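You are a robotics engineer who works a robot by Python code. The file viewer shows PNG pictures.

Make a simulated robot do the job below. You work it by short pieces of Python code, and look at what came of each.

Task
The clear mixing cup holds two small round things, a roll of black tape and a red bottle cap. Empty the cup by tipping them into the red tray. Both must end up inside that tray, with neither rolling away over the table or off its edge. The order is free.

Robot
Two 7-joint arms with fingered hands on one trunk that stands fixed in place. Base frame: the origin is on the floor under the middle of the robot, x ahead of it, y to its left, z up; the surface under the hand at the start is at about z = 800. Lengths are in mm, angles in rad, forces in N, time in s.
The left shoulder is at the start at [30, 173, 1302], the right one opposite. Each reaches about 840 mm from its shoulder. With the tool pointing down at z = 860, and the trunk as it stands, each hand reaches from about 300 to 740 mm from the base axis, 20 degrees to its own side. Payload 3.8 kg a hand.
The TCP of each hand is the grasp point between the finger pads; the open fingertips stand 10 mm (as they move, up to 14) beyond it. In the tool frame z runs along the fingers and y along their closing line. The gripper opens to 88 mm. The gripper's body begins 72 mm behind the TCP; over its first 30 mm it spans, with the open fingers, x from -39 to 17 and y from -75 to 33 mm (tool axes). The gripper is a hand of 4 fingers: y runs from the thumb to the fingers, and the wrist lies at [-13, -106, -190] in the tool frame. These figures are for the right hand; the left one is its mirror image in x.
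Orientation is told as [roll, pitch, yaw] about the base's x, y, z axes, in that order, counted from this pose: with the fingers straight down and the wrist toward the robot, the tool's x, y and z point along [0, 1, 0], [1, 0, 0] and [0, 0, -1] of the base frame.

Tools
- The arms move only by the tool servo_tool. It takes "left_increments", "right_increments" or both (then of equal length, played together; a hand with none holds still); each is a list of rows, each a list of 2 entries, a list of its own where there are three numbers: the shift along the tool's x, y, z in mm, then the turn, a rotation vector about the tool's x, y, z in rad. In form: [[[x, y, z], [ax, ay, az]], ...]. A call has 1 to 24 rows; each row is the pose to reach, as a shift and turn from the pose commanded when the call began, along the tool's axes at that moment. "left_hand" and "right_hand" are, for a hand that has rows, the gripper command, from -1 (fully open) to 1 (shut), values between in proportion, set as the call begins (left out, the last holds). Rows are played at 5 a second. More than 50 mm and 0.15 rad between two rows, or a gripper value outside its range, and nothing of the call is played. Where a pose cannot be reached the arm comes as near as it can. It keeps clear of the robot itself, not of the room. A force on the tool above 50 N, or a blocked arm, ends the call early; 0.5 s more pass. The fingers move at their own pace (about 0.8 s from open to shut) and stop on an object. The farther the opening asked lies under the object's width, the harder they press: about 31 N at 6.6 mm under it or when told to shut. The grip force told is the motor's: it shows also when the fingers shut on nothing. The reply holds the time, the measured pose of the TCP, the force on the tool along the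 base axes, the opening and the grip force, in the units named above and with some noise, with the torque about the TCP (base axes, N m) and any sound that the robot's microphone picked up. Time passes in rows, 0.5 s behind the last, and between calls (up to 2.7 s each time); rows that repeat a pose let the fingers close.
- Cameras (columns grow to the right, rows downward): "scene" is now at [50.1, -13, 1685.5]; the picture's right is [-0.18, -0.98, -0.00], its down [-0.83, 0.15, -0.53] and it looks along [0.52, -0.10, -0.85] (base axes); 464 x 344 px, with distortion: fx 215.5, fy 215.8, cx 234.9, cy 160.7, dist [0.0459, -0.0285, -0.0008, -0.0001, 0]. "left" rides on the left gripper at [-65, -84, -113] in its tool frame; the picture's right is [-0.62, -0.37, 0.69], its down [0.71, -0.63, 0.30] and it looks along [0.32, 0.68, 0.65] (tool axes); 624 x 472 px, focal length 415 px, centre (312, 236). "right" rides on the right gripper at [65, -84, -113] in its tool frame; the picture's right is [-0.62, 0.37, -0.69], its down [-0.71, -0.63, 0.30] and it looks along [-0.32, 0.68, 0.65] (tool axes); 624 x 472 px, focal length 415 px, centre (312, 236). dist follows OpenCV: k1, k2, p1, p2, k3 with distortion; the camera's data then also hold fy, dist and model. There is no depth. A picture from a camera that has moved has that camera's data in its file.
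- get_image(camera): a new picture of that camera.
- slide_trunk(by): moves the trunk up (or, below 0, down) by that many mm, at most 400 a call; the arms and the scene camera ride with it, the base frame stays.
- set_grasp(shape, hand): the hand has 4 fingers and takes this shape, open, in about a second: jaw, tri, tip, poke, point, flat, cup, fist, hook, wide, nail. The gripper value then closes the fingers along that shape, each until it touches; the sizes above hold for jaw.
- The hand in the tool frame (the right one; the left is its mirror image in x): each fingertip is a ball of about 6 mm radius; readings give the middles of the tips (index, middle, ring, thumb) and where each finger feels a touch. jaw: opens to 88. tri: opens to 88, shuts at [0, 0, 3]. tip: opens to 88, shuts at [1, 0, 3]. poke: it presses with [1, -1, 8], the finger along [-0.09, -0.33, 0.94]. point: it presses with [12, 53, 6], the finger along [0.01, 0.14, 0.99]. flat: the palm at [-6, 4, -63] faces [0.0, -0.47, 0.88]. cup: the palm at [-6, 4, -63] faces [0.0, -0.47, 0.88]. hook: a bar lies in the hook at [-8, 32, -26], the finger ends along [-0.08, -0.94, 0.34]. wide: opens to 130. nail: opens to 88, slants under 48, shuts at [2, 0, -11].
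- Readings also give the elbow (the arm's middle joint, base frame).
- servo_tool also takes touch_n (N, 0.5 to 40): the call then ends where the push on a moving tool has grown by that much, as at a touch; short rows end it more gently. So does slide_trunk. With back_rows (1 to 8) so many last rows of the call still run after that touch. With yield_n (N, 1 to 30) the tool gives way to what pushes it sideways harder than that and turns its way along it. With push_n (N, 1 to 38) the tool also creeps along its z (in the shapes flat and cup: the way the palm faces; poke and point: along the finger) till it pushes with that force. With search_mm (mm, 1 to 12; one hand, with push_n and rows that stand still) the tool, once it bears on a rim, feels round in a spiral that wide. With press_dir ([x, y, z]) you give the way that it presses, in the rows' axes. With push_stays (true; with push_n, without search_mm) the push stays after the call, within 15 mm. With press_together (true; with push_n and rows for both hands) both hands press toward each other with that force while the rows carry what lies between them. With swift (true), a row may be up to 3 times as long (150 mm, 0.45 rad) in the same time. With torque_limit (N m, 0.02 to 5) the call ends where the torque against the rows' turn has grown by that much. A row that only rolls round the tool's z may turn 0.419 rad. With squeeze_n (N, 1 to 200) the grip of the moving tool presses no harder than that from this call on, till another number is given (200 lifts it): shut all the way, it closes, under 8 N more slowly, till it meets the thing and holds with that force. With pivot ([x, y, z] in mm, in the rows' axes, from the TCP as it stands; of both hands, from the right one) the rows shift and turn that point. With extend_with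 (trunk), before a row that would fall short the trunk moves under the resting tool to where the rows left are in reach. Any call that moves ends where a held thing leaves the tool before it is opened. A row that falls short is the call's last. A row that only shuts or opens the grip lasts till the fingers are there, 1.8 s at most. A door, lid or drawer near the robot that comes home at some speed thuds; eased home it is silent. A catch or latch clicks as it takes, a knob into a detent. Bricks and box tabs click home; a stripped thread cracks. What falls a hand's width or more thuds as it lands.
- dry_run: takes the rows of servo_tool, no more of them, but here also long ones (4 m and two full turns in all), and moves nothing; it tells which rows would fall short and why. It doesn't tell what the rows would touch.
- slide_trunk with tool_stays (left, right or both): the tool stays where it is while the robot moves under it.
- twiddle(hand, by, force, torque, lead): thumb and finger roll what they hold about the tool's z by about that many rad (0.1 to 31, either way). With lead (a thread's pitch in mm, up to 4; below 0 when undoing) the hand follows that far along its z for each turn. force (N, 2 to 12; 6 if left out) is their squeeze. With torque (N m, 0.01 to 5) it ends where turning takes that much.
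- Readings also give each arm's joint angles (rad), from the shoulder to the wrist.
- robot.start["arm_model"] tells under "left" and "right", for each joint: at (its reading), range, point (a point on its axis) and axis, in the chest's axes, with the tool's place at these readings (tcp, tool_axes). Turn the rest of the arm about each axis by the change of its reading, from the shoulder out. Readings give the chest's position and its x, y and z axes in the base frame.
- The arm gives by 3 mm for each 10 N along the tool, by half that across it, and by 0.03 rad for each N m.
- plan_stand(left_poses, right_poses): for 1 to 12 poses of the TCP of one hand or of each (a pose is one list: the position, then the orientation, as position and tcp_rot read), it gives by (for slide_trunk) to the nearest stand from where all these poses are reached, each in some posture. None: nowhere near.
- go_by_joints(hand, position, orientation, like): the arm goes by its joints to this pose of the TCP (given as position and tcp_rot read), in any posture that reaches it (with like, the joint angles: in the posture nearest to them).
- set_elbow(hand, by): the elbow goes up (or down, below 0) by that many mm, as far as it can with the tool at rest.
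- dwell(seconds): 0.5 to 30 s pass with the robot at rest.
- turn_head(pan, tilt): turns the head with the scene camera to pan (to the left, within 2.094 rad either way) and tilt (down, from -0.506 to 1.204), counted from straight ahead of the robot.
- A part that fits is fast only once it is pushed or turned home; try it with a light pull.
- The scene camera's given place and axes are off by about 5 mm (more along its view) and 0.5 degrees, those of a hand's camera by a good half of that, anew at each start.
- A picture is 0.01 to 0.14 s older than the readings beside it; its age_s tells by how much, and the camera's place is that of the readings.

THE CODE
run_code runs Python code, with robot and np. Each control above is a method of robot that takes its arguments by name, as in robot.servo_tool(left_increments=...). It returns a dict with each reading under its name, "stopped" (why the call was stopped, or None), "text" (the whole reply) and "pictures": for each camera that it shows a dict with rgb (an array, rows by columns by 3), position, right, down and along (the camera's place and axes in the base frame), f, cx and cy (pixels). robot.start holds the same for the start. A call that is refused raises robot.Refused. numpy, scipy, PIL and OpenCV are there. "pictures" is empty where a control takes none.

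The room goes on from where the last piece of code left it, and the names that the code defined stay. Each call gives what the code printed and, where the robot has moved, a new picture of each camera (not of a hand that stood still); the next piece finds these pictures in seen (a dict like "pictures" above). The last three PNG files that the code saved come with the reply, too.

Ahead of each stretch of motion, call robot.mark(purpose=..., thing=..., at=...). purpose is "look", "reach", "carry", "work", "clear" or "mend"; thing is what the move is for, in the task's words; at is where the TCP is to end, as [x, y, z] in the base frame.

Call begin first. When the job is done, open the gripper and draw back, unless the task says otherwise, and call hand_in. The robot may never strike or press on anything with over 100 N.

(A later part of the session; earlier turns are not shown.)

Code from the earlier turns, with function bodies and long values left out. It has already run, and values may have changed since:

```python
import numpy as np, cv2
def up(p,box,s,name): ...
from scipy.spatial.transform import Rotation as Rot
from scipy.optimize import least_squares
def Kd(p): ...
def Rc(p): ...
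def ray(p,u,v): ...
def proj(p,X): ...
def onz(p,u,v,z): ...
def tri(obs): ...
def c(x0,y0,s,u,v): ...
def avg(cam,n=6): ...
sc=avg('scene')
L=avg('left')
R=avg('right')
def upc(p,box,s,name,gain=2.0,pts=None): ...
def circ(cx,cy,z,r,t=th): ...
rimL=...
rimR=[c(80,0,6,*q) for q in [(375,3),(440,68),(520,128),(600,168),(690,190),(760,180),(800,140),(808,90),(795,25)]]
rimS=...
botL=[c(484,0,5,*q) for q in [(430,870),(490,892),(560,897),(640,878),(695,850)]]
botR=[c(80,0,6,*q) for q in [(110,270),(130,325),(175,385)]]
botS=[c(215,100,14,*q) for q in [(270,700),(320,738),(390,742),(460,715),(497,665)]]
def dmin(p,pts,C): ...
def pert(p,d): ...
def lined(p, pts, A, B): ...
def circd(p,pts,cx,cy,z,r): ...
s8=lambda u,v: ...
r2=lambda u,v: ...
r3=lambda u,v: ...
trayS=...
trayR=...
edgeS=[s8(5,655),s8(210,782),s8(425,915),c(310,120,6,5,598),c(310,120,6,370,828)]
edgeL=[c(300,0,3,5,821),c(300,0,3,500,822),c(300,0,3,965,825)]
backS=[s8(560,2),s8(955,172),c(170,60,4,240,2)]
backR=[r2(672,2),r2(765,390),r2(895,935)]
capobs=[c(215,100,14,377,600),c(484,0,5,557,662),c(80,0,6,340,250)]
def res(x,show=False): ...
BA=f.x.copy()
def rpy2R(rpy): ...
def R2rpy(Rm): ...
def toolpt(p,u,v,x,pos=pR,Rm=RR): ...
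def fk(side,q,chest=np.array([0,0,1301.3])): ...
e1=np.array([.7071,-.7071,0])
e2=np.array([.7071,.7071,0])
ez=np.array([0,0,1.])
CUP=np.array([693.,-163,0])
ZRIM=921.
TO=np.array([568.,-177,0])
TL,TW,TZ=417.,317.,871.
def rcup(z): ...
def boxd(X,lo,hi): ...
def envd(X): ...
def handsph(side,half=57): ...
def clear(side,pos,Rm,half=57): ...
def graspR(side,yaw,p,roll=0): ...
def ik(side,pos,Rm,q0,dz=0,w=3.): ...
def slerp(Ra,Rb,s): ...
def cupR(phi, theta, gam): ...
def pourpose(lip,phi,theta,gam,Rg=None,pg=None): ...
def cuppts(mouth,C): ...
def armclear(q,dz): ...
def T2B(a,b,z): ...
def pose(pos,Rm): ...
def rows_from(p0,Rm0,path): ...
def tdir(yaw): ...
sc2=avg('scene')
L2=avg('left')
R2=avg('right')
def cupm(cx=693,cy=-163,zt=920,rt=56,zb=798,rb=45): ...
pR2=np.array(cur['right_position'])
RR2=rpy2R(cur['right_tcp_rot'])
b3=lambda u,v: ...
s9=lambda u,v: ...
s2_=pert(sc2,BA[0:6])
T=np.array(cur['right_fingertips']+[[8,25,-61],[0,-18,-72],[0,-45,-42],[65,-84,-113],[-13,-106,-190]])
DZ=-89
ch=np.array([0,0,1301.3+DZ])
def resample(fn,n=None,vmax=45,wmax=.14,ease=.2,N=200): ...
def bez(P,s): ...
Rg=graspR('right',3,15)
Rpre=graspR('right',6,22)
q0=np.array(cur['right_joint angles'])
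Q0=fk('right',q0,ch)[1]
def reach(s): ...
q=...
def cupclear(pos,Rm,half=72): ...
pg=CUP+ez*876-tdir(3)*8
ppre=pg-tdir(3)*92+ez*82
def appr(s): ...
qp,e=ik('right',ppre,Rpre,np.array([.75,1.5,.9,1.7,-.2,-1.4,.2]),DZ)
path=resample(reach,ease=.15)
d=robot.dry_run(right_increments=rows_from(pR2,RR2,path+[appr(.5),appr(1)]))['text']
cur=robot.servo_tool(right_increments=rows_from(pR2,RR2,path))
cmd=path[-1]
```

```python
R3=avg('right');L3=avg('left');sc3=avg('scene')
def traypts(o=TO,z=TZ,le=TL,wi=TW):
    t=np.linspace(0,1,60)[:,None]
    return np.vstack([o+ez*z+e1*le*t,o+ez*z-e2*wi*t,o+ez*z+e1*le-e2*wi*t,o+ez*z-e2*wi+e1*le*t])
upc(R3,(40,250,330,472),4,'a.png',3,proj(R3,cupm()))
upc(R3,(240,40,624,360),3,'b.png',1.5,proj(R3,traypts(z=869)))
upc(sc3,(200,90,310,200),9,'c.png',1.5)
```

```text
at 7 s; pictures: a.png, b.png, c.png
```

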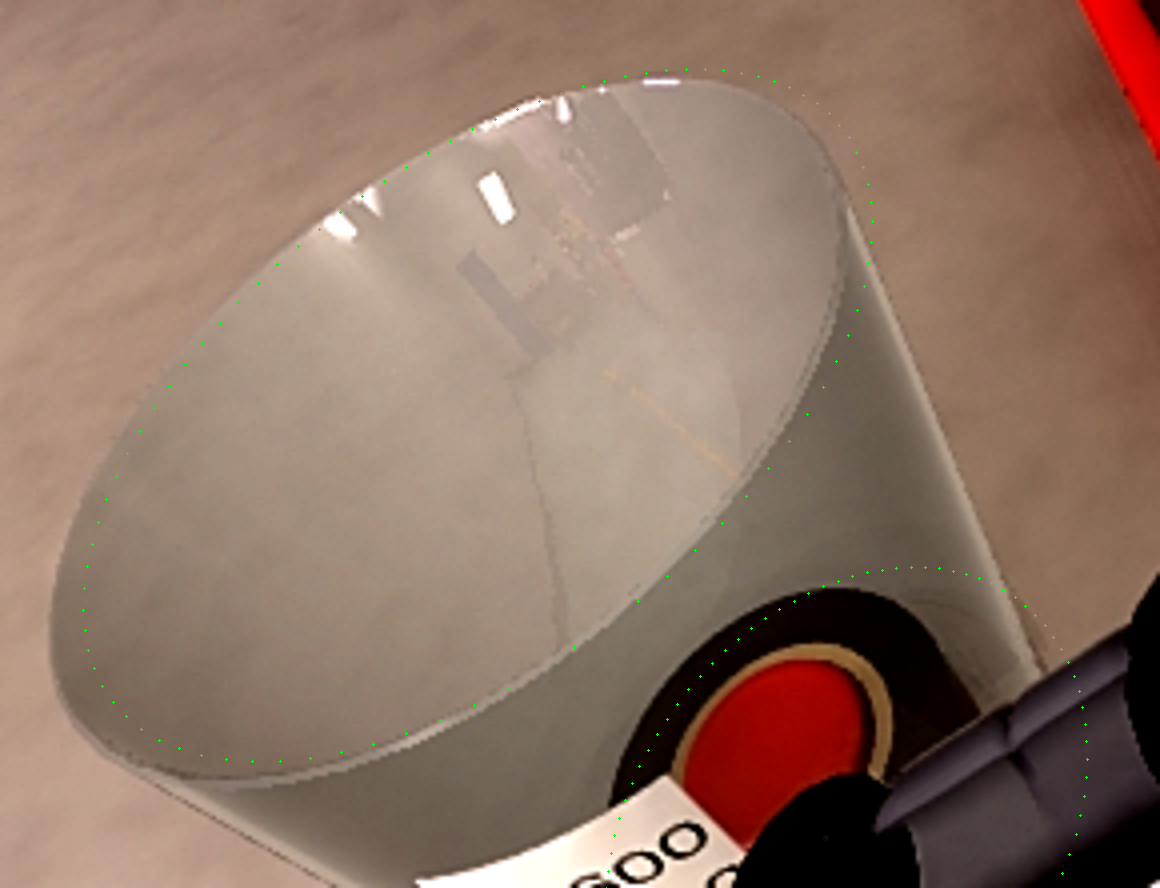

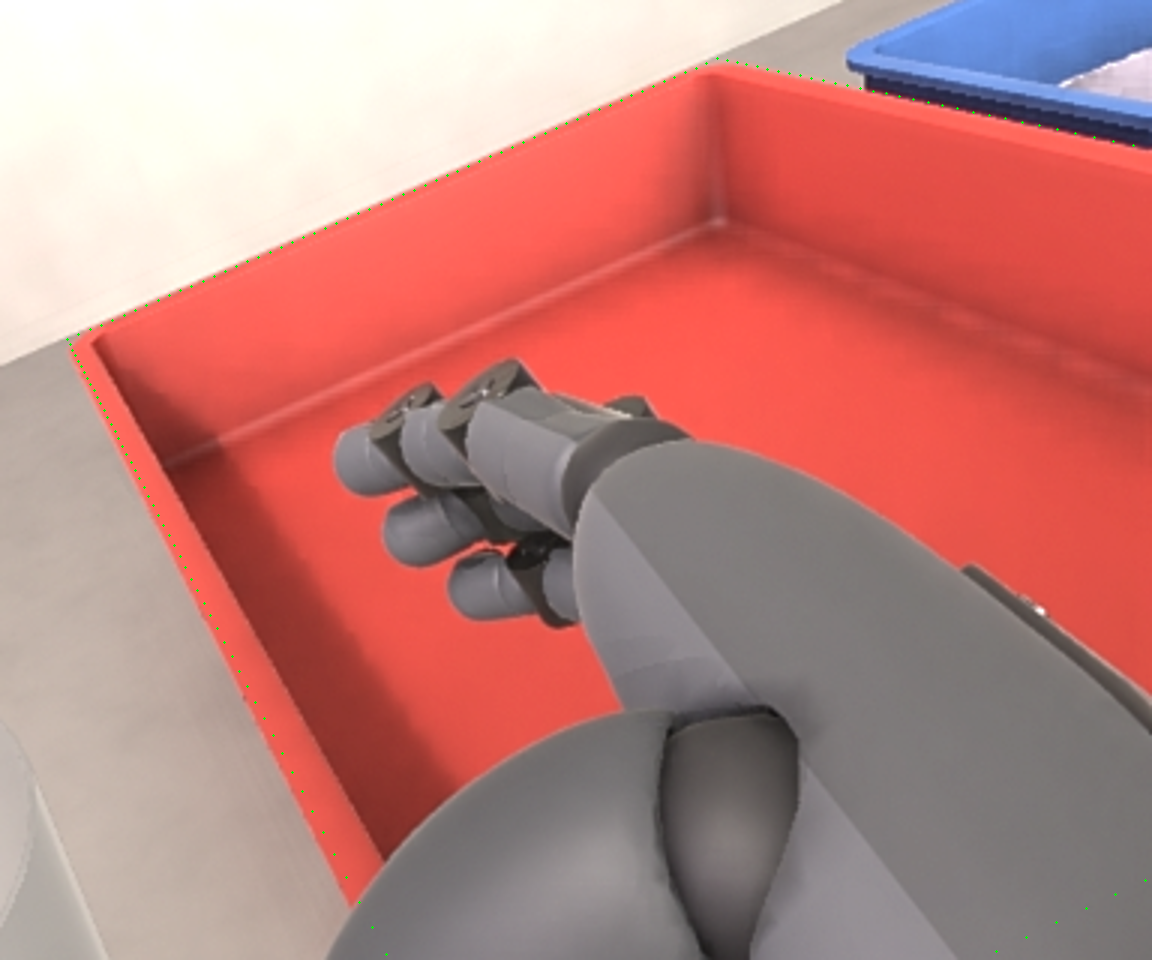

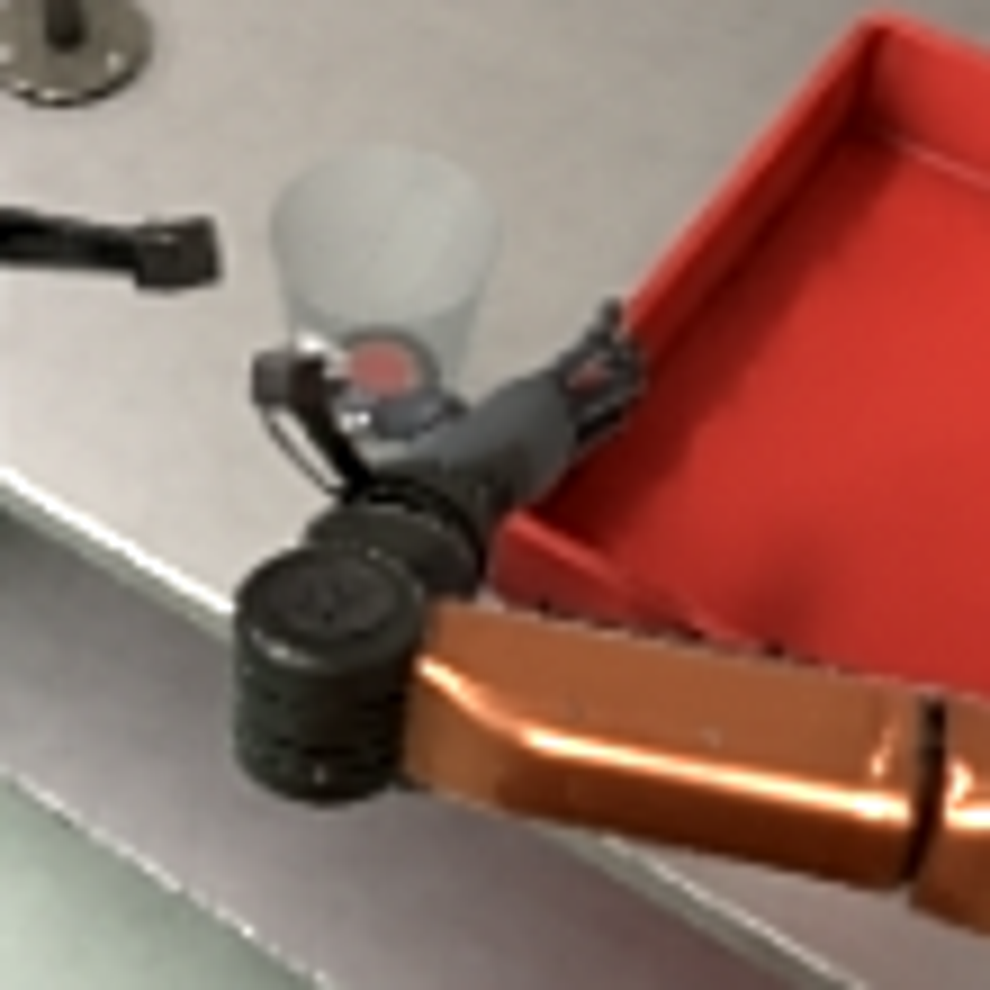

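```python
def pertc(p,d):
    M=Rc(p).T
    return pert(p,np.r_[M@d[:3],M@d[3:6]])
a4=lambda u,v:c(40,250,4,u,v); b3_=lambda u,v:c(240,40,3,u,v); l6=lambda u,v:c(444,0,6,u,v)
rimR3=[a4(*q) for q in[(50,630),(78,515),(150,400),(260,275),(370,186),(480,122),(600,87),(680,79),(770,100),(830,160),(848,230),(820,355),(745,485),(570,652),(400,748),(240,787),(140,768),(75,720)]]
rimL2=[l6(*q) for q in[(240,10),(165,140),(126,290),(150,390),(215,460),(330,497),(440,495),(600,445),(780,345),(900,245),(1000,120),(1050,10)]]
botL2=[l6(*q) for q in[(580,812),(640,838),(740,850),(870,818),(1000,752),(1075,672)]]
trayR3={'left':[b3_(78,368),b3_(210,625),b3_(350,900)],'far':[b3_(100,330),b3_(400,198),b3_(690,68)],'right':[b3_(750,67),b3_(950,108),b3_(1145,150)]}
silR3=[a4(880,280),a4(1030,640),a4(180,795),a4(330,883)];silL2=[l6(260,510),l6(500,740)];silR=[c(80,0,6,700,225),c(80,0,6,460,455)]
def sild(p,pts,cx,cy,zt,rt,zb,rb):
    out=[]
    for a in pts:
        o,rr=ray(p,*a);zz=np.linspace(zb-30,zt+30,200);X=o+rr*((zz-o[2])/rr[2])[:,None]
        d=np.hypot(X[:,0]-cx,X[:,1]-cy)-(rb+(rt-rb)*(zz-zb)/(zt-zb));i=d.argmin()
        out.append(d[i]*p['f']/np.linalg.norm(X[i]-o))
    return out
def res2(x):
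    s,l,r=pertc(sc,x[0:6]),pertc(L,x[6:12]),pertc(R,x[12:18]);l2=pertc(L2,x[6:12]+x[36:42]);r3_=pertc(R3,x[12:18]+x[42:48])
    cx,cy,zt,rt,rb,zT, ox,oy,ya,le,wi,zr, ef,eb,yt, px,py,pz=x[18:36]
    e1=np.array([np.cos(ya),np.sin(ya),0]);e2=np.array([-np.sin(ya),np.cos(ya),0]);O=np.array([ox,oy,zr])
    ln={'left':(O,O+e1*le),'far':(O+e1*le,O+e1*le-e2*wi),'right':(O-e2*wi,O-e2*wi+e1*le),'front':(O,O-e2*wi)}
    out=[]
    for k in ln: out+=list(np.array(lined(s,trayS[k],*ln[k]))/.6)+list(np.array(lined(r,trayR[k],*ln[k]))/1.)
    for k in trayR3: out+=list(np.array(lined(r3_,trayR3[k],*ln[k]))/1.5)
    t1=np.array([np.cos(yt),np.sin(yt),0]);t2=np.array([-np.sin(yt),np.cos(yt),0]);Z=np.array([0,0,zT])
    out+=list(np.array(lined(s,edgeS,Z+t1*ef,Z+t1*ef+t2*100)+lined(l,edgeL,Z+t1*ef,Z+t1*ef+t2*100))/.7)
    out+=list(np.array(lined(s,backS,Z+t1*eb,Z+t1*eb+t2*100)+lined(r,backR,Z+t1*eb,Z+t1*eb+t2*100))/1.)
    for p,a,b,sg in((l,rimL,botL,.6),(r,rimR,botR,.6),(s,rimS,botS,.6),(l2,rimL2,botL2,.6),(r3_,rimR3,[],.8)):
        out+=list(np.array(circd(p,a,cx,cy,zt,rt))/sg)+list(np.array(circd(p,b,cx,cy,zT+1,rb))/1.2)
    for p,a in((r3_,silR3),(l2,silL2),(r,silR)): out+=list(sild(p,a,cx,cy,zt,rt,zT,rb))
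    for p,a in zip((s,l,r,l2),capobs+[l6(765,522)]): out+=list((proj(p,[px,py,pz])[0]-a)/.7)
    out+=list(x[0:3]/4)+list(x[3:6]/.006)+list(x[6:9]/2.2)+list(x[9:12]/.0035)+list(x[12:15]/2.2)+list(x[15:18]/.0035)+[(zT-800)/8]
    out+=list(x[36:48]/np.array([.7,.7,.7,.001,.001,.001]*2))
    return np.array(out)
x0=np.r_[np.zeros(18),BA[18:],np.zeros(12)]
f=least_squares(res2,x0,x_scale=np.r_[[1,1,1,.002,.002,.002]*3,[1]*8,.003,[1]*5,.003,1,1,1,[1,1,1,.002,.002,.002]*2],loss='soft_l1')
sd=np.sqrt(np.diag(np.linalg.inv(f.jac.T@f.jac)))
print(f.x[:18].reshape(3,6).round(4))
print([(n,round(float(v),3),round(float(s_),1)) for n,v,s_ in zip('cx cy zt rt rb zT ox oy ya le wi zr ef eb yt px py pz'.split(),f.x[18:],sd[18:])])
print(np.abs(f.fun).max(),np.sqrt((f.fun**2).mean()))
BB=f.x.copy()
pc=np.array(cur['right_position']);Rcur=rpy2R(cur['right_tcp_rot'])
upc(R3,(300,130,624,472),3,'b.png',1.5,proj(pertc(R3,BB[12:18]),pc+np.array(cur['right_fingertips'])@Rcur.T))
```

```text
[[ 0.9666 -3.78   -0.2884  0.0011 -0.0008 -0.005 ]
 [-0.7667  2.4986  0.3793 -0.0023  0.0025  0.0017]
 [ 1.8024 -0.9904  0.7811 -0.0009 -0.0001  0.0007]]
[('cx', 694.468, 2.4), ('cy', -161.858, 1.2), ('zt', 919.292, 2.9), ('rt', 56.379, 0.5), ('rb', 44.307, 1.0), ('zT', 793.906, 3.8), ('ox', 567.649, 1.9), ('oy', -177.312, 1.4), ('ya', -0.785, 0.0), ('le', 415.414, 2.9), ('wi', 315.764, 1.8), ('zr', 869.196, 3.1), ('ef', 453.017, 2.2), ('eb', 1152.738, 6.3), ('yt', -0.784, 0.0), ('px', 694.937, 2.9), ('py', -162.348, 1.3), ('pz', 816.09, 4.2)]
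2.326745377981556 0.532795231968946
at 7 s; pictures: b.png
```

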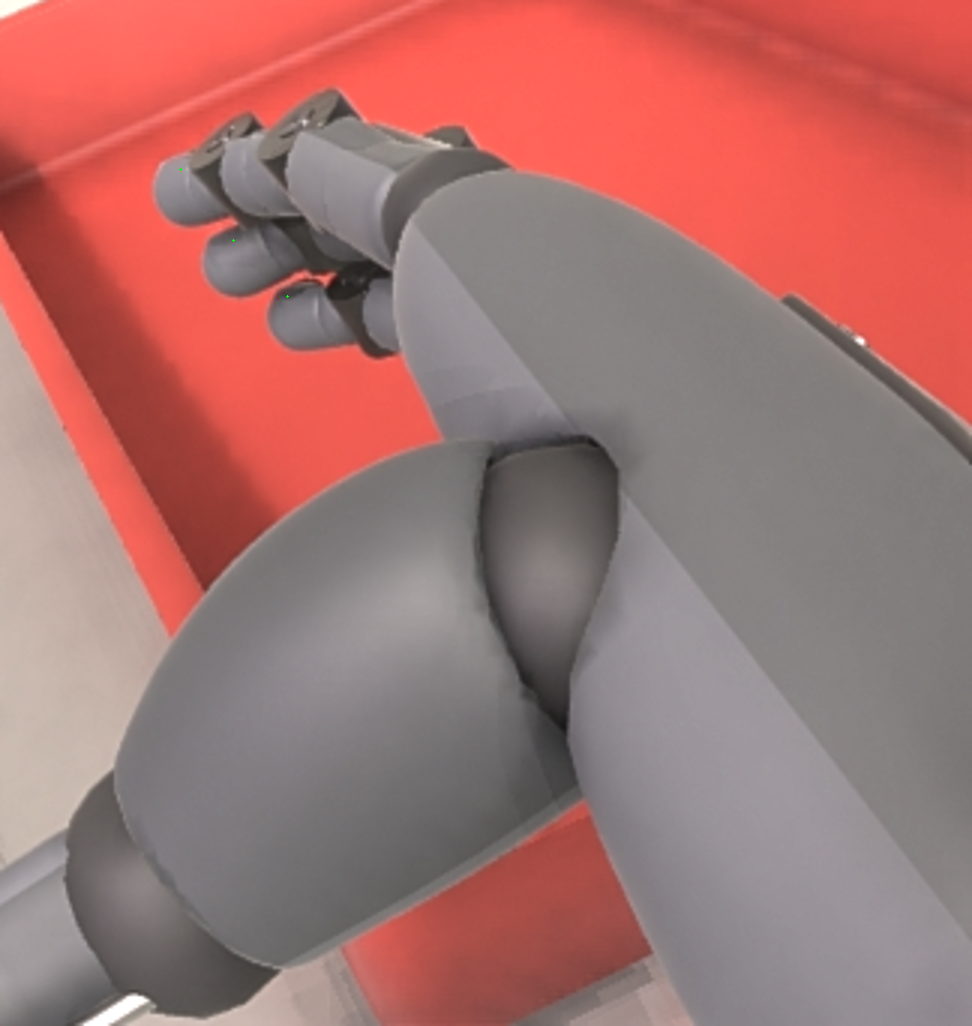

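```python
CUP=np.array([694.5,-162,0]);ZT=796.;ZRIM=920.;TZ=870.
pg=CUP+ez*876-tdir(3)*7
path=resample(appr,n=9,ease=.25)
for p,Q in path: print(p.round(),clear('right',p,Q,72),cupclear(p,Q))
robot.mark(purpose="reach",thing="clear mixing cup",at=[float(v) for v in pg.round()])
def go(path,**kw):
    global cur,cmd
    cur=robot.servo_tool(right_increments=rows_from(*cmd,path),**kw)
    cmd=path[-1]
    print('\n'.join(l for l in cur['text'].split('\n') if not l.startswith('left_')))
    print('cmd',cmd[0].round(1),R2rpy(cmd[1]).round(3),'stopped',cur['stopped'])
go(path)
```

```text
[ 597. -168.  956.] (np.float64(55.0), 'tl', np.int64(8)) (65, np.int64(4))
[ 608. -167.  950.] (np.float64(48.0), 'tl', np.int64(8)) (55, np.int64(4))
[ 624. -166.  940.] (np.float64(38.0), 'tl', np.int64(8)) (40, np.int64(4))
[ 641. -165.  931.] (np.float64(28.0), 'tl', np.int64(8)) (28, np.int64(4))
[ 656. -164.  920.] (np.float64(21.0), 'tl', np.int64(9)) (17, np.int64(0))
[ 670. -163.  907.] (np.float64(14.0), 'tl', np.int64(9)) (12, np.int64(0))
[ 682. -163.  892.] (np.float64(11.0), 'tl', np.int64(10)) (6, np.int64(3))
[ 686. -162.  880.] (np.float64(14.0), 'tl', np.int64(10)) (3, np.int64(3))
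[ 688. -162.  876.] (np.float64(15.0), 'tl', np.int64(10)) (2, np.int64(3))
time: 8.9
right_position: [685.8, -162.5, 874.6]
right_tcp_rot: [1.306, -0.005, -1.521]
right_ft_force: [0.2, 0.1, 0.6]
right_moment: [0.01, 0.01, 0.0]
right_opening: 129.7
right_grasp_force: 0.1
right_shape: wide
right_fingertips: [[4.5, 70.8, -11.7], [-10.1, 71.0, -11.2], [-22.7, 70.3, -13.3], [0.1, -71.5, -13.2]]
right_joint angles: [0.518, 1.892, 0.918, 1.119, -0.176, -1.419, 0.276]
right_elbow: [305.5, -247.8, 1053.9]
right joints allow a turn about the tool's z of: [3.491, -4.538]
trunk travel left (down, up): [-219.0, 371.0]
chest position: [0.8, -0.9, 1211.1]
chest axes: [[1.0, 0.0, -0.0003], [0.0, 1.0, 0.0001], [0.0003, -0.0001, 1.0]]
head pan, tilt: [-0.182, 1.009]
cmd [ 687.5 -162.4  876. ] [ 1.309  0.    -1.518] stopped None
at 9 s; pictures: scene, right
```

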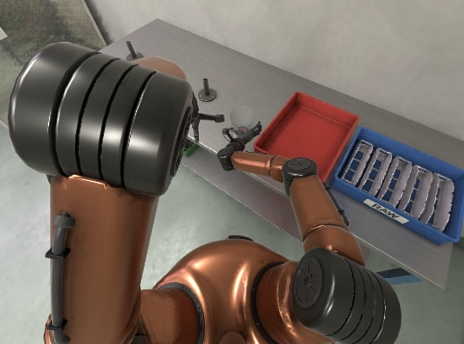

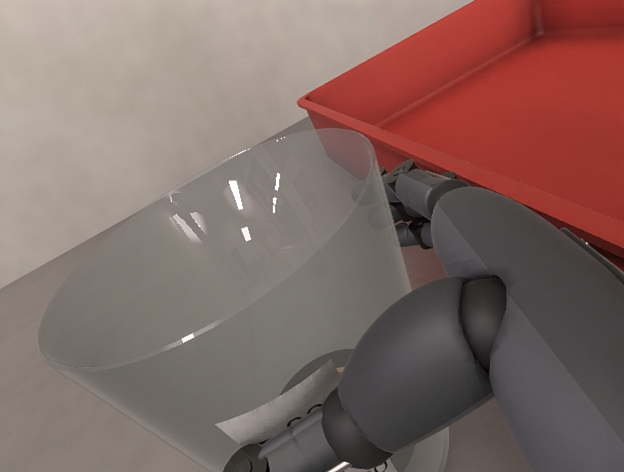

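```python
R4=avg('right');sc4=avg('scene')
upc(R4,(20,100,480,472),3,'a.png',2,proj(pertc(R4,BB[12:18]),cupm(694.5,-162,919.3,56.4,795,44.3)))
upc(sc4,(205,95,285,175),12,'c.png',1.5)
```

```text
at 9 s; pictures: a.png, c.png
```

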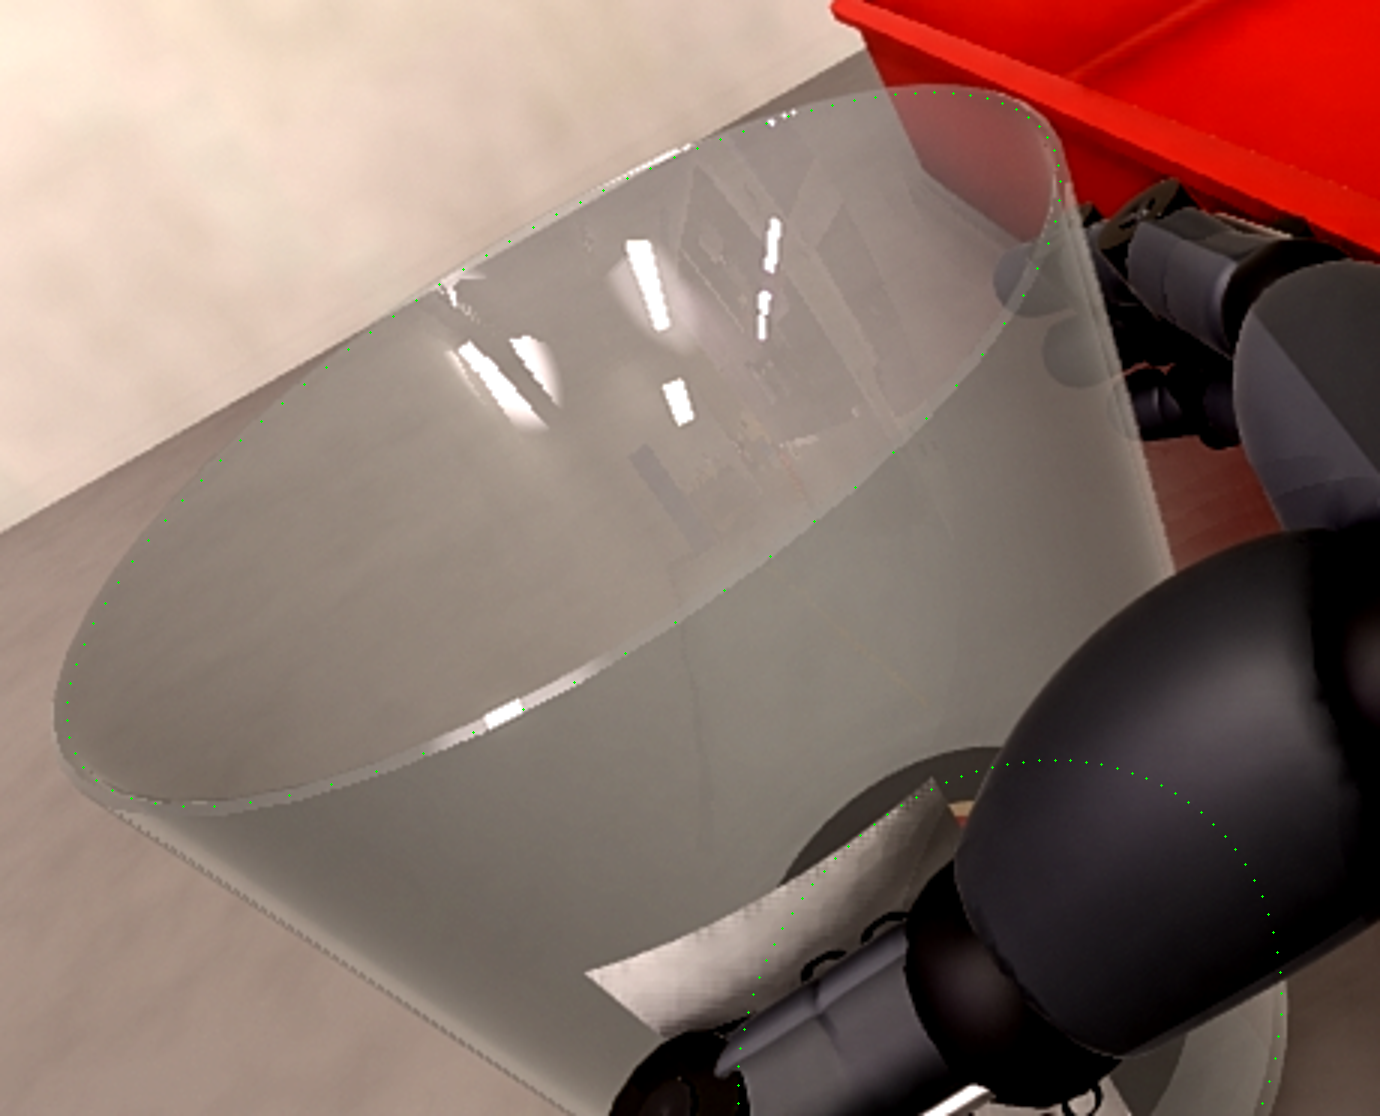

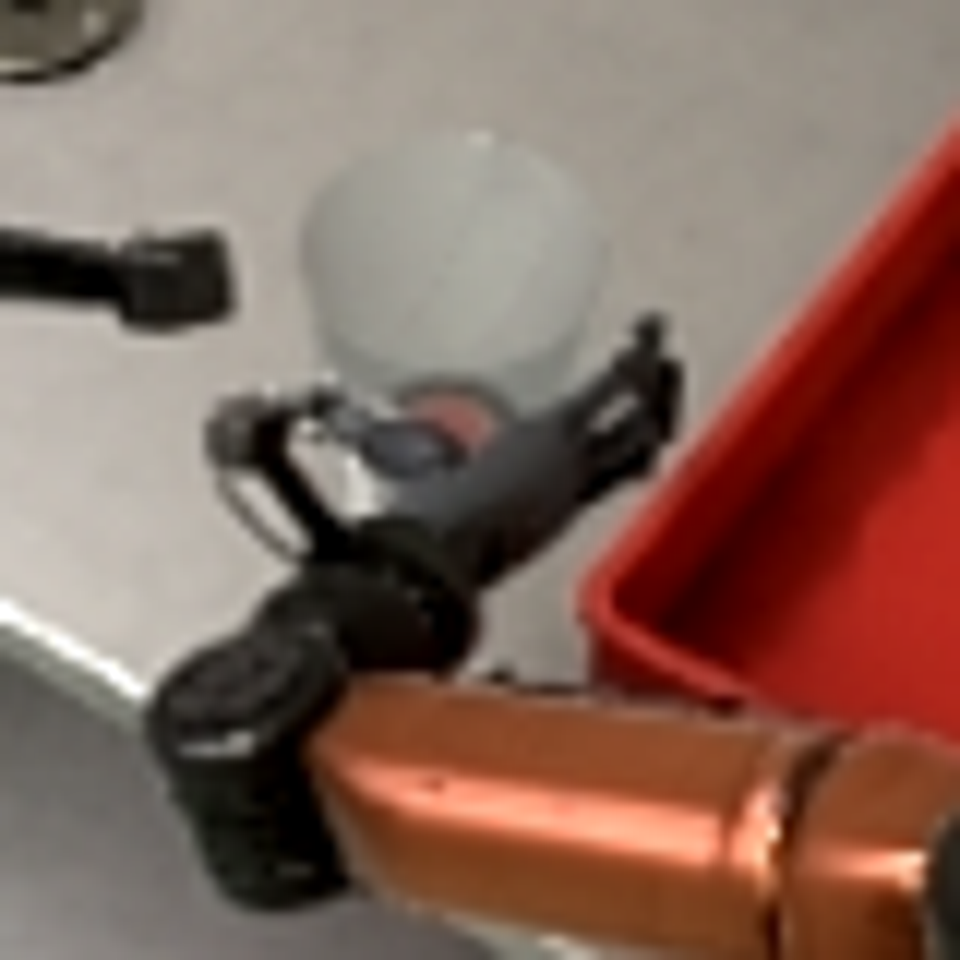

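```python
go([cmd],right_hand=1,squeeze_n=12)
```

```text
time: 10.4
right_position: [686.3, -162.2, 874.5]
right_tcp_rot: [1.306, -0.005, -1.521]
right_ft_force: [-0.1, -0.4, 0.2]
right_mean force: [-0.17, -0.18, 0.15]
right_moment: [0.01, 0.02, -0.03]
right_opening: 101.1
right_grasp_force: 0.1
right_shape: wide
right_fingertips: [[5.3, 53.0, -0.1], [-9.0, 49.8, 2.6], [-23.1, 49.7, 0.3], [0.2, -60.8, -5.3]]
right_joint angles: [0.517, 1.892, 0.92, 1.115, -0.175, -1.417, 0.276]
right_elbow: [302.3, -250.0, 1056.0]
right joints allow a turn about the tool's z of: [3.491, -4.538]
trunk travel left (down, up): [-219.0, 371.0]
chest position: [0.9, -0.9, 1211.1]
chest axes: [[1.0, 0.0, -0.0003], [0.0, 1.0, 0.0001], [0.0003, -0.0001, 1.0]]
head pan, tilt: [-0.182, 1.009]
cmd [ 687.5 -162.4  876. ] [ 1.309  0.    -1.518] stopped None
at 10 s; pictures: scene, right
```

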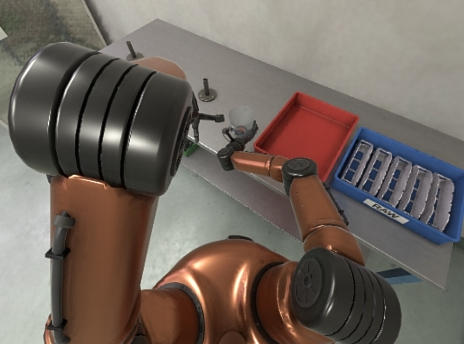

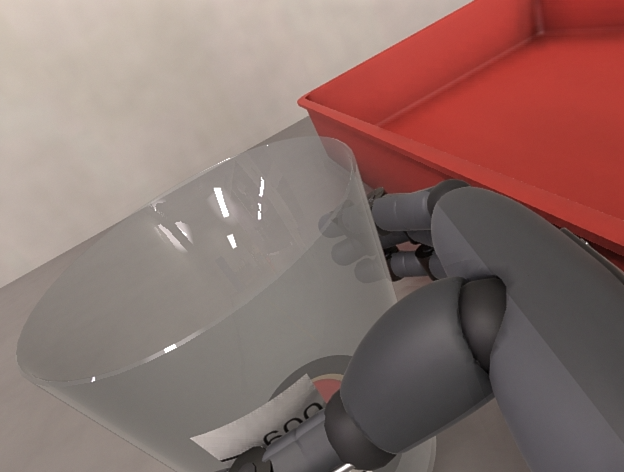

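```python
g=robot.get_image(camera='right');print(g['text']);print(g.keys())
print({k:v for k,v in cur.items() if k not in('pictures','text')})
R5=avg('right');sc5=avg('scene')
upc(R5,(0,100,460,472),3,'a.png',2,proj(pertc(R5,BB[12:18]),cupm(694.5,-162,919.3,56.4,795,44.3)))
upc(sc5,(205,95,285,175),12,'c.png',1.5)
```

```text
taken
dict_keys(['stopped', 'text', 'taken', 'pictures'])
{'stopped': None, 'time': 10.4, 'left_position': [514.5, 26.4, 1088.4], 'left_tcp_rot': [0.0, 0.0, 0.0], 'left_ft_force': [-0.1, -0.6, -0.1], 'left_mean force': [0.2, -0.16, 0.39], 'left_moment': [0.02, -0.01, 0.04], 'left_opening': 87.5, 'left_grasp_force': 0.1, 'left_shape': 'jaw', 'left_fingertips': [[-4.1, 48.5, 1.9], [8.5, 50.0, 3.0], [23.2, 50.1, -0.1], [0.3, -50.1, 1.9]], 'left_joint angles': [-1.054, 0.836, -0.906, 1.951, 0.562, 0.117, -0.155], 'left_elbow': [180.1, 47.0, 1472.2], 'right_position': [686.3, -162.2, 874.5], 'right_tcp_rot': [1.306, -0.005, -1.521], 'right_ft_force': [-0.1, -0.4, 0.2], 'right_mean force': [-0.17, -0.18, 0.15], 'right_moment': [0.01, 0.02, -0.03], 'right_opening': 101.1, 'right_grasp_force': 0.1, 'right_shape': 'wide', 'right_fingertips': [[5.3, 53.0, -0.1], [-9.0, 49.8, 2.6], [-23.1, 49.7, 0.3], [0.2, -60.8, -5.3]], 'right_joint angles': [0.517, 1.892, 0.92, 1.115, -0.175, -1.417, 0.276], 'right_elbow': [302.3, -250.0, 1056.0], "right joints allow a turn about the tool's z of": [3.491, -4.538], 'trunk travel left (down, up)': [-219.0, 371.0], 'chest position': [0.9, -0.9, 1211.1], 'chest axes': [[1.0, 0.0, -0.0003], [0.0, 1.0, 0.0001], [0.0003, -0.0001, 1.0]], 'head pan, tilt': [-0.182, 1.009]}
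at 10 s; pictures: a.png, c.png
```

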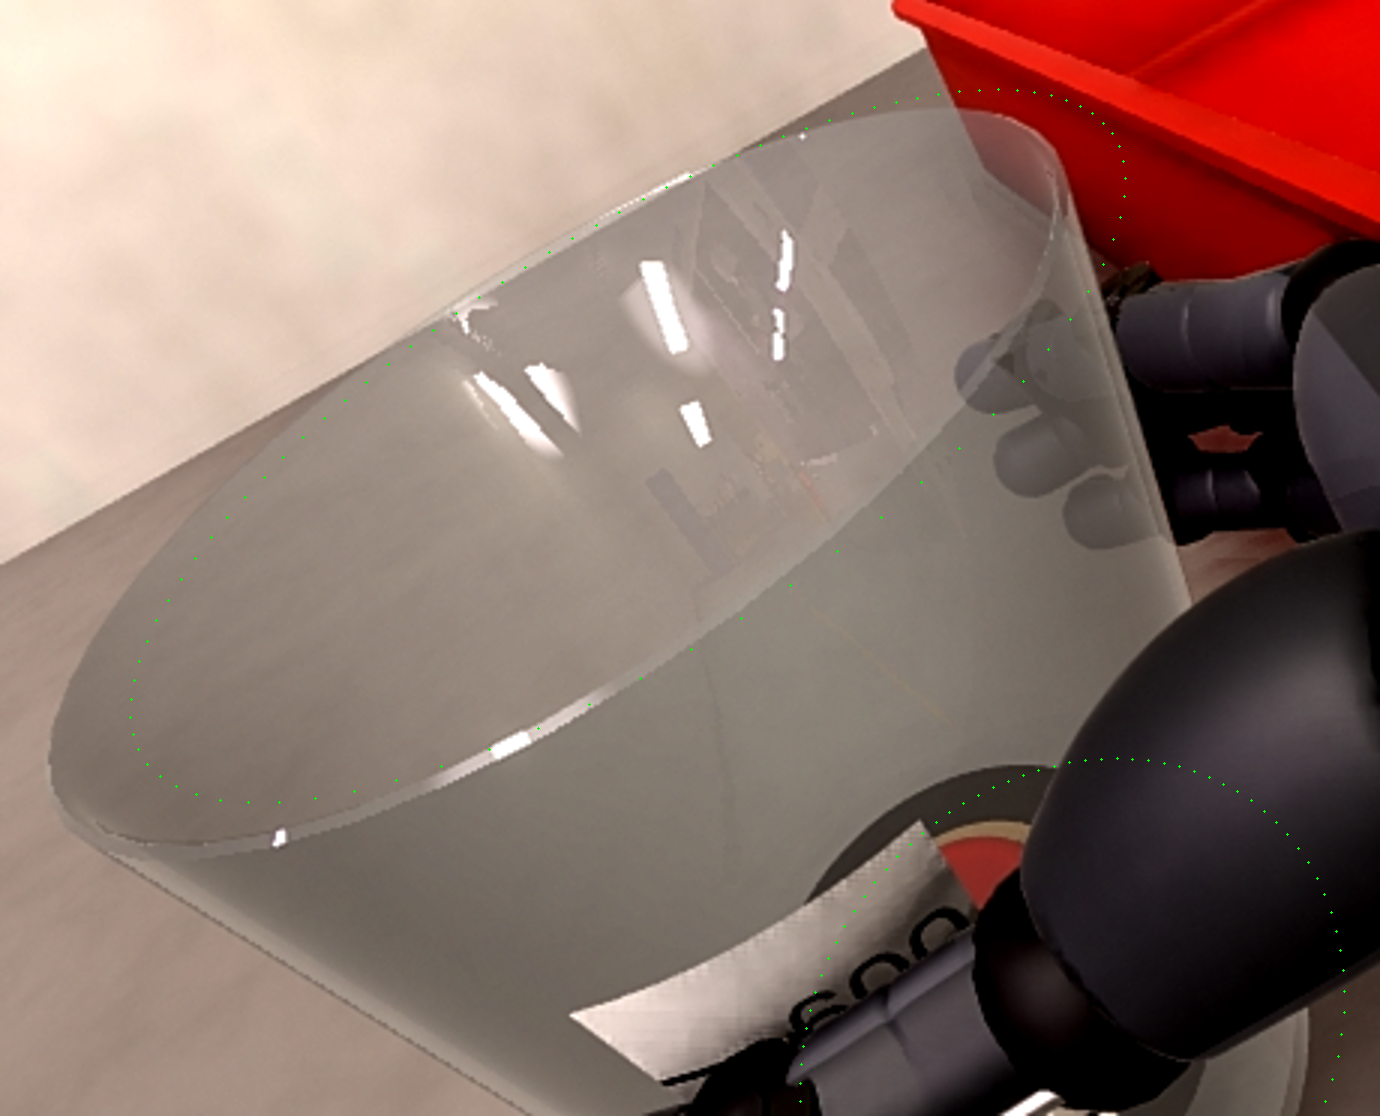

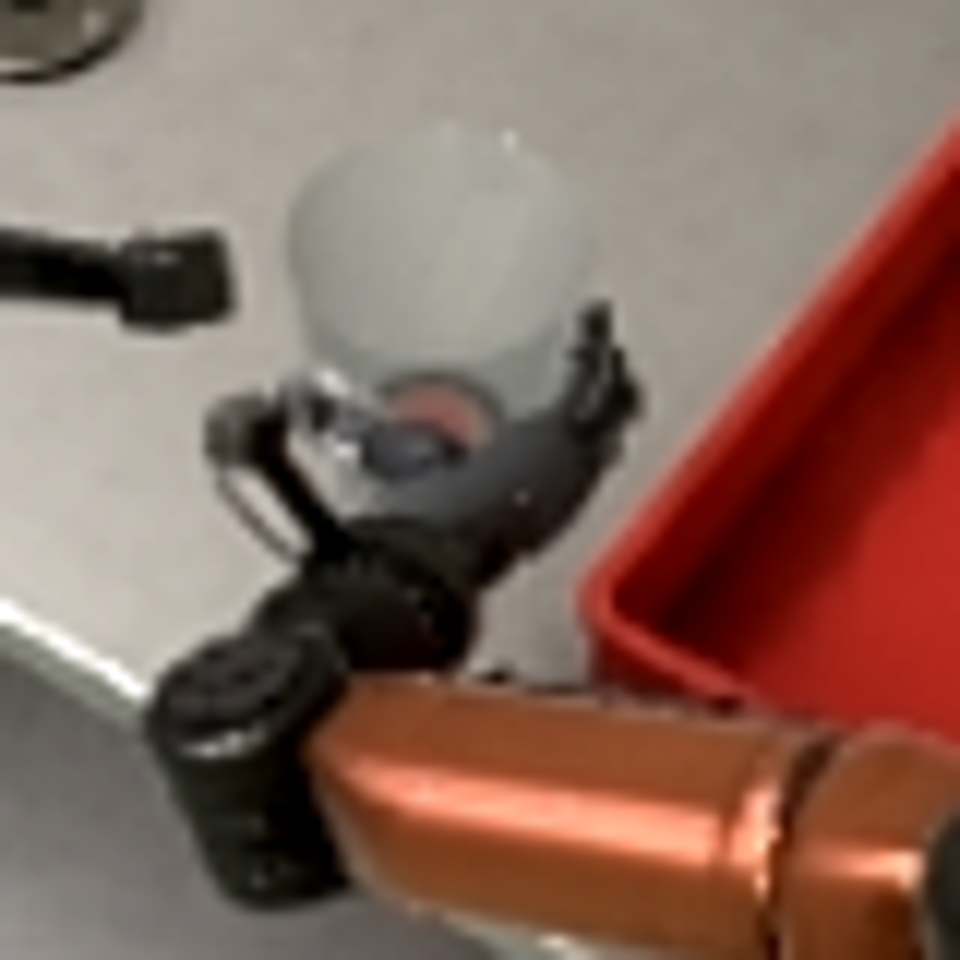

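```python
cur=robot.dwell(seconds=0.5)
print('\n'.join(l for l in cur['text'].split('\n') if not l.startswith('left_')))
```

```text
time: 10.9
right_position: [686.2, -162.3, 874.4]
right_tcp_rot: [1.306, -0.005, -1.521]
right_ft_force: [1.0, 1.0, -0.5]
right_mean force: [-0.18, 0.18, 0.09]
right_moment: [0.0, -0.01, -0.01]
right_opening: 98.5
right_grasp_force: 11.8
right_shape: wide
right_fingertips: [[4.5, 52.3, 1.0], [-8.9, 45.7, 2.2], [-23.5, 42.4, 0.3], [0.2, -60.8, -5.3]]
right_touch: [-, [-8.1, 41.4, 3.8], [-22.6, 38.6, 0.6], [0.3, -52.4, -12.8]]
right_joint angles: [0.517, 1.892, 0.92, 1.115, -0.175, -1.417, 0.276]
right_elbow: [302.3, -250.0, 1056.0]
trunk travel left (down, up): [-219.0, 371.0]
chest position: [0.9, -0.9, 1211.1]
chest axes: [[1.0, 0.0, -0.0003], [0.0, 1.0, 0.0001], [0.0003, -0.0001, 1.0]]
head pan, tilt: [-0.182, 1.009]
at 11 s; pictures: scene
```

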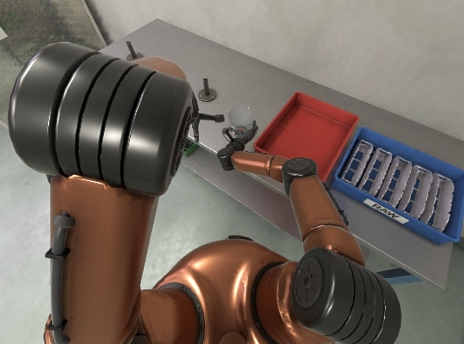

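```python
R6=avg('right')
upc(R6,(0,100,460,472),3,'a.png',2,proj(pertc(R6,BB[12:18]),cupm(697,-155,919.3,56.8,795,44.3)))
```

```text
at 11 s; pictures: a.png
```

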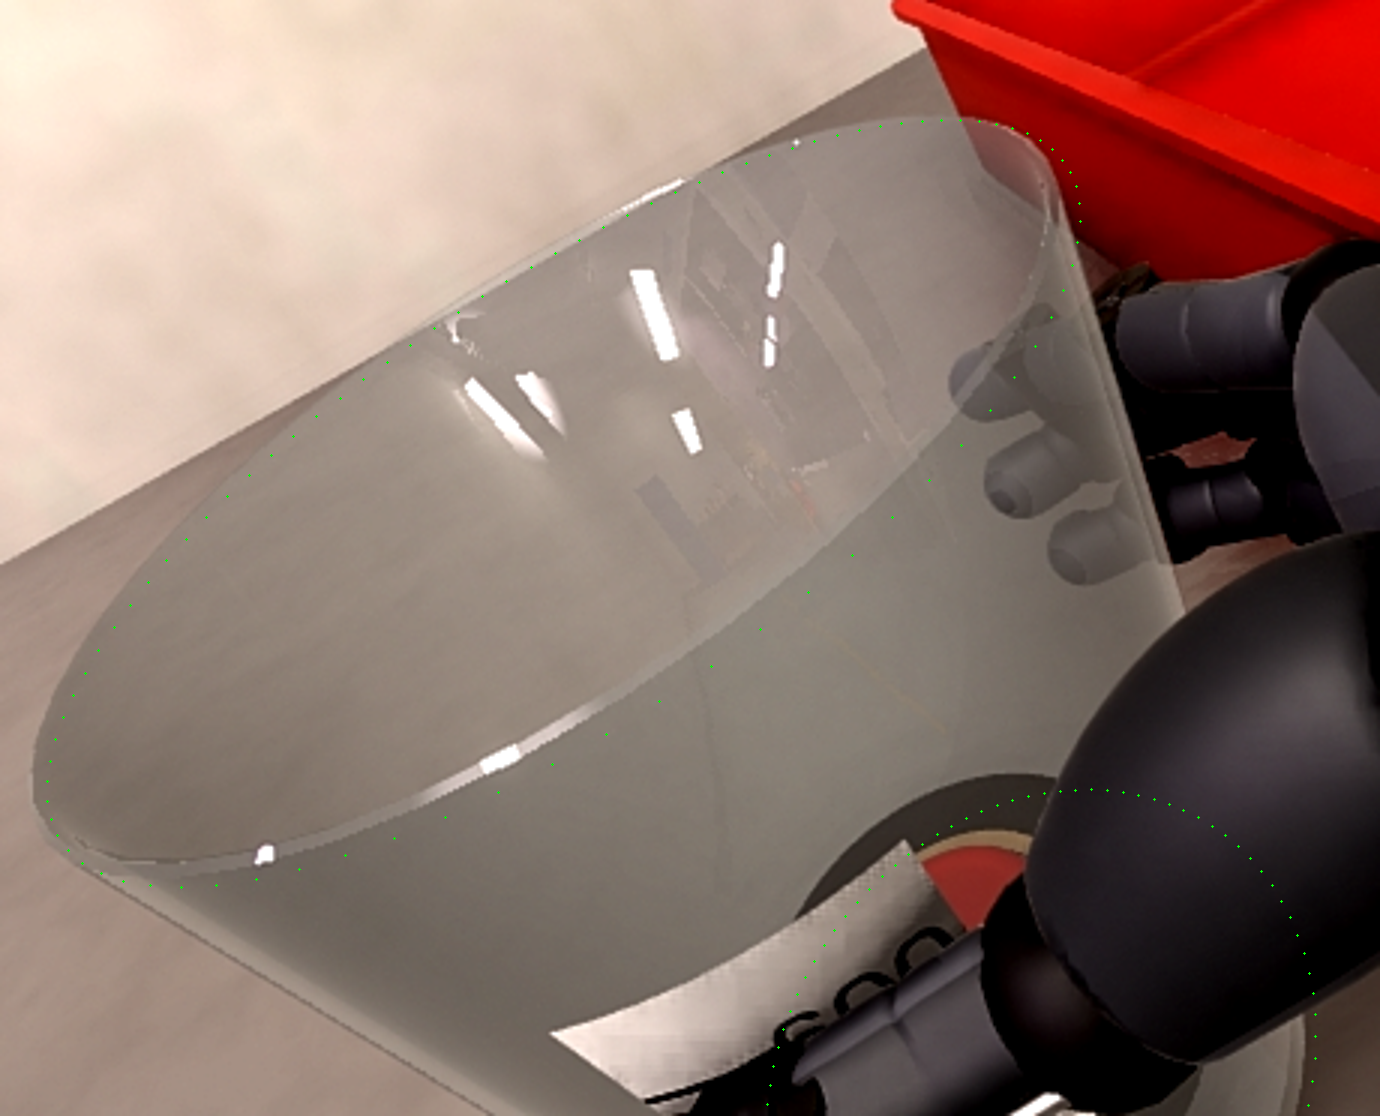

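```python
# tray floor height from the far wall's foot line in two views
def plane(p,a,b):
    o,r1=ray(p,*a);_,r2_=ray(p,*b);n=np.cross(r1,r2_);n/=np.linalg.norm(n);return n,n@o
n1,d1=plane(pertc(R,BB[12:18]),r3(762,380),r3(850,840));n2,d2=plane(pertc(R3,BB[12:18]),b3_(170,468),b3_(718,222))
X=np.linalg.solve(np.array([n1,n2,e2]),[d1,d2,TO@e2-150]);print('foot line',X.round(),(X-TO)@e1)
CUP0=np.array([694.5,-162,0]);CUP=np.array([701.,-155,0]);ZRIM=921.5;ZT=797.   # cup relative to the commanded grasp pose
pg,Rg=cmd
PHI=70;GAM=55
from scipy.interpolate import PchipInterpolator as PC
def gam(t): return GAM*PC([0,50,90,125,150],[0.45,.75,.92,1,1.03])(t)
def lipat(t):
    return T2B(200,float(PC([0,50,90,125,150],[165,150,142,142,146])(t)),float(PC([0,50,70,90,110,130,150],[1000,912,868,842,838,842,856])(t)))
def pour(t): return pourpose(lipat(t),PHI,t,float(gam(t)))
T0=50
pA,RA,_,_=pour(T0);print(pA,R2rpy(RA))
def cupof(pos,Rm):
    C=Rm@Rg.T;return pos+C@(CUP+ez*ZRIM-pg),C
def carry(s):
    t=T0*float(PC([0,.3,.6,1],[0,0,.25,1])(s));gm=float(gam(T0))*float(PC([0,.15,1],[0,0,1])(s))
    return bez([pg,pg+ez*125,pg+[-25,-70,150],pA+[25,70,85],pA],s),cupR(PHI,t,gm)@Rg
pathA=resample(carry,vmax=36,wmax=.11,ease=.2)
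q=np.array(cur['right_joint angles'])
def report(path,q):
    for p,Q in path:
        mo,C=cupof(p,Q);q,e=ik('right',p,Q,q,DZ);d,n=envd(cuppts(mo,C))
        print(p.round(),'tilt',round(np.degrees(np.arccos(min(1,C[2,2])))),'hand',*clear('right',p,Q),'cup',round(d.min()),n[d.argmin()],'arm',round(armclear(q,DZ)),q.round(2),round(e,1))
    return q
q=report(pathA,q)
pathB=[pour(t)[:2] for t in range(60,151,10)]
report(pathB,q)
print(len(pathA),robot.dry_run(right_increments=rows_from(*cmd,pathA[1::2]+pathB))['text'])
```

```text
foot line [ 753. -574.  795.] 411.9073837508436
[ 575.71471222 -500.33701766  937.42616394] [ 0.48820795 -0.33927592 -0.64971161]
[ 687. -162.  881.] tilt 0 hand 16.0 tl 11 cup 1 table arm 74 [ 0.52  1.88  0.92  1.13 -0.17 -1.42  0.27] 0.0
[ 687. -163.  894.] tilt 0 hand 19.0 tl 11 cup 14 table arm 86 [ 0.53  1.85  0.93  1.18 -0.16 -1.44  0.25] 0.0
[ 686. -166.  916.] tilt 0 hand 30.0 tl 10 cup 36 table arm 99 [ 0.55  1.81  0.95  1.27 -0.14 -1.48  0.21] 0.0
[ 683. -176.  946.] tilt 0 hand 51.0 tl 9 cup 52 tl arm 113 [ 0.59  1.74  0.97  1.38 -0.11 -1.51  0.17] 0.0
[ 676. -196.  972.] tilt 0 hand 71.0 tl 8 cup 41 tl arm 124 [ 0.66  1.66  0.99  1.51 -0.09 -1.52  0.14] 0.0
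[ 667. -224.  990.] tilt 1 hand 87.0 tl 8 cup 42 tl arm 130 [ 0.75  1.58  0.98  1.62 -0.08 -1.49  0.12] 0.0
[ 657. -255. 1000.] tilt 4 hand 102.0 tl 8 cup 50 tl arm 130 [ 0.84  1.49  0.96  1.7  -0.08 -1.42  0.08] 0.0
[ 646. -287. 1005.] tilt 8 hand 119.0 tl 8 cup 50 tl arm 128 [ 0.92  1.4   0.94  1.76 -0.09 -1.33  0.06] 0.0
[ 636. -319. 1006.] tilt 12 hand 119.0 tl 12 cup 46 tl arm 126 [ 1.    1.32  0.91  1.8  -0.12 -1.22  0.04] 0.0
[ 625. -352. 1003.] tilt 16 hand 122.0 tl 12 cup 53 tl arm 124 [ 1.07  1.25  0.88  1.8  -0.15 -1.09  0.03] 0.0
[ 615. -382.  998.] tilt 21 hand 129.0 bin 24 cup 75 tl arm 123 [ 1.13  1.19  0.85  1.79 -0.2  -0.96  0.02] 0.0
[ 606. -409.  991.] tilt 26 hand 113.0 bin 24 cup 94 table arm 107 [ 1.17  1.14  0.82  1.75 -0.26 -0.83  0.01] 0.0
[ 599. -433.  983.] tilt 30 hand 105.0 bin 24 cup 84 table arm 99 [ 1.19  1.11  0.79  1.71 -0.31 -0.71  0.  ] 0.0
[ 592. -453.  974.] tilt 35 hand 101.0 bin 22 cup 74 table arm 95 [ 1.21  1.09  0.76  1.66 -0.36 -0.61 -0.02] 0.0
[ 586. -471.  963.] tilt 40 hand 93.0 bin 22 cup 55 tr arm 95 [ 1.21  1.07  0.73  1.6  -0.4  -0.51 -0.04] 0.0
[ 581. -486.  952.] tilt 44 hand 86.0 bin 16 cup 37 tr arm 95 [ 1.2   1.07  0.7   1.55 -0.43 -0.43 -0.06] 0.0
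[ 578. -494.  944.] tilt 47 hand 78.0 bin 16 cup 25 tr arm 95 [ 1.19  1.06  0.67  1.51 -0.45 -0.38 -0.08] 0.0
[ 576. -499.  939.] tilt 49 hand 74.0 bin 16 cup 18 tr arm 95 [ 1.17  1.06  0.65  1.49 -0.45 -0.35 -0.1 ] 0.0
[ 576. -500.  937.] tilt 50 hand 73.0 bin 16 cup 16 tr arm 95 [ 1.17  1.06  0.65  1.48 -0.45 -0.34 -0.1 ] 0.0
[ 580. -493.  928.] tilt 60 hand 77.0 tr 12 cup 15 tr arm 100 [ 1.    0.99  0.44  1.5  -0.28 -0.4  -0.23] 0.0
[ 585. -484.  919.] tilt 70 hand 79.0 tr 12 cup 18 tr arm 107 [ 0.8   0.97  0.23  1.51 -0.07 -0.45 -0.39] 0.0
[ 591. -474.  914.] tilt 80 hand 85.0 tr 12 cup 25 tr arm 121 [ 0.6   0.97  0.03  1.51  0.15 -0.5  -0.56] 0.0
[ 596. -462.  913.] tilt 90 hand 90.0 table 12 cup 33 tr arm 140 [ 0.42  1.   -0.13  1.51  0.39 -0.55 -0.75] 0.0
[ 601. -450.  917.] tilt 100 hand 88.0 tf 25 cup 38 table arm 141 [ 0.26  1.05 -0.25  1.49  0.63 -0.6  -0.96] 0.0
[ 606. -437.  920.] tilt 110 hand 72.0 tf 25 cup 37 table arm 132 [ 0.15  1.11 -0.33  1.45  0.84 -0.68 -1.18] 0.0
[ 611. -424.  923.] tilt 120 hand 56.0 tf 25 cup 38 table arm 119 [ 0.07  1.19 -0.36  1.39  1.01 -0.79 -1.39] 0.0
[ 616. -410.  926.] tilt 130 hand 38.0 tf 25 cup 41 table arm 101 [ 0.02  1.28 -0.37  1.3   1.13 -0.91 -1.57] 0.0
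[ 620. -398.  928.] tilt 140 hand 21.0 tf 25 cup 46 table arm 80 [-0.01  1.38 -0.38  1.2   1.21 -1.03 -1.74] 0.0
[ 623. -387.  931.] tilt 150 hand 8.0 tf 25 cup 53 tl arm 56 [-0.03  1.48 -0.4   1.08  1.26 -1.14 -1.89] 0.0
19 every row is in reach
right fingertips at the last pose, as now bent (base frame): [[673.0, -396.0, 930.0], [665.0, -400.0, 943.0], [662.0, -400.0, 957.0], [563.0, -370.0, 926.0]]
at 11 s; pictures: scene
```

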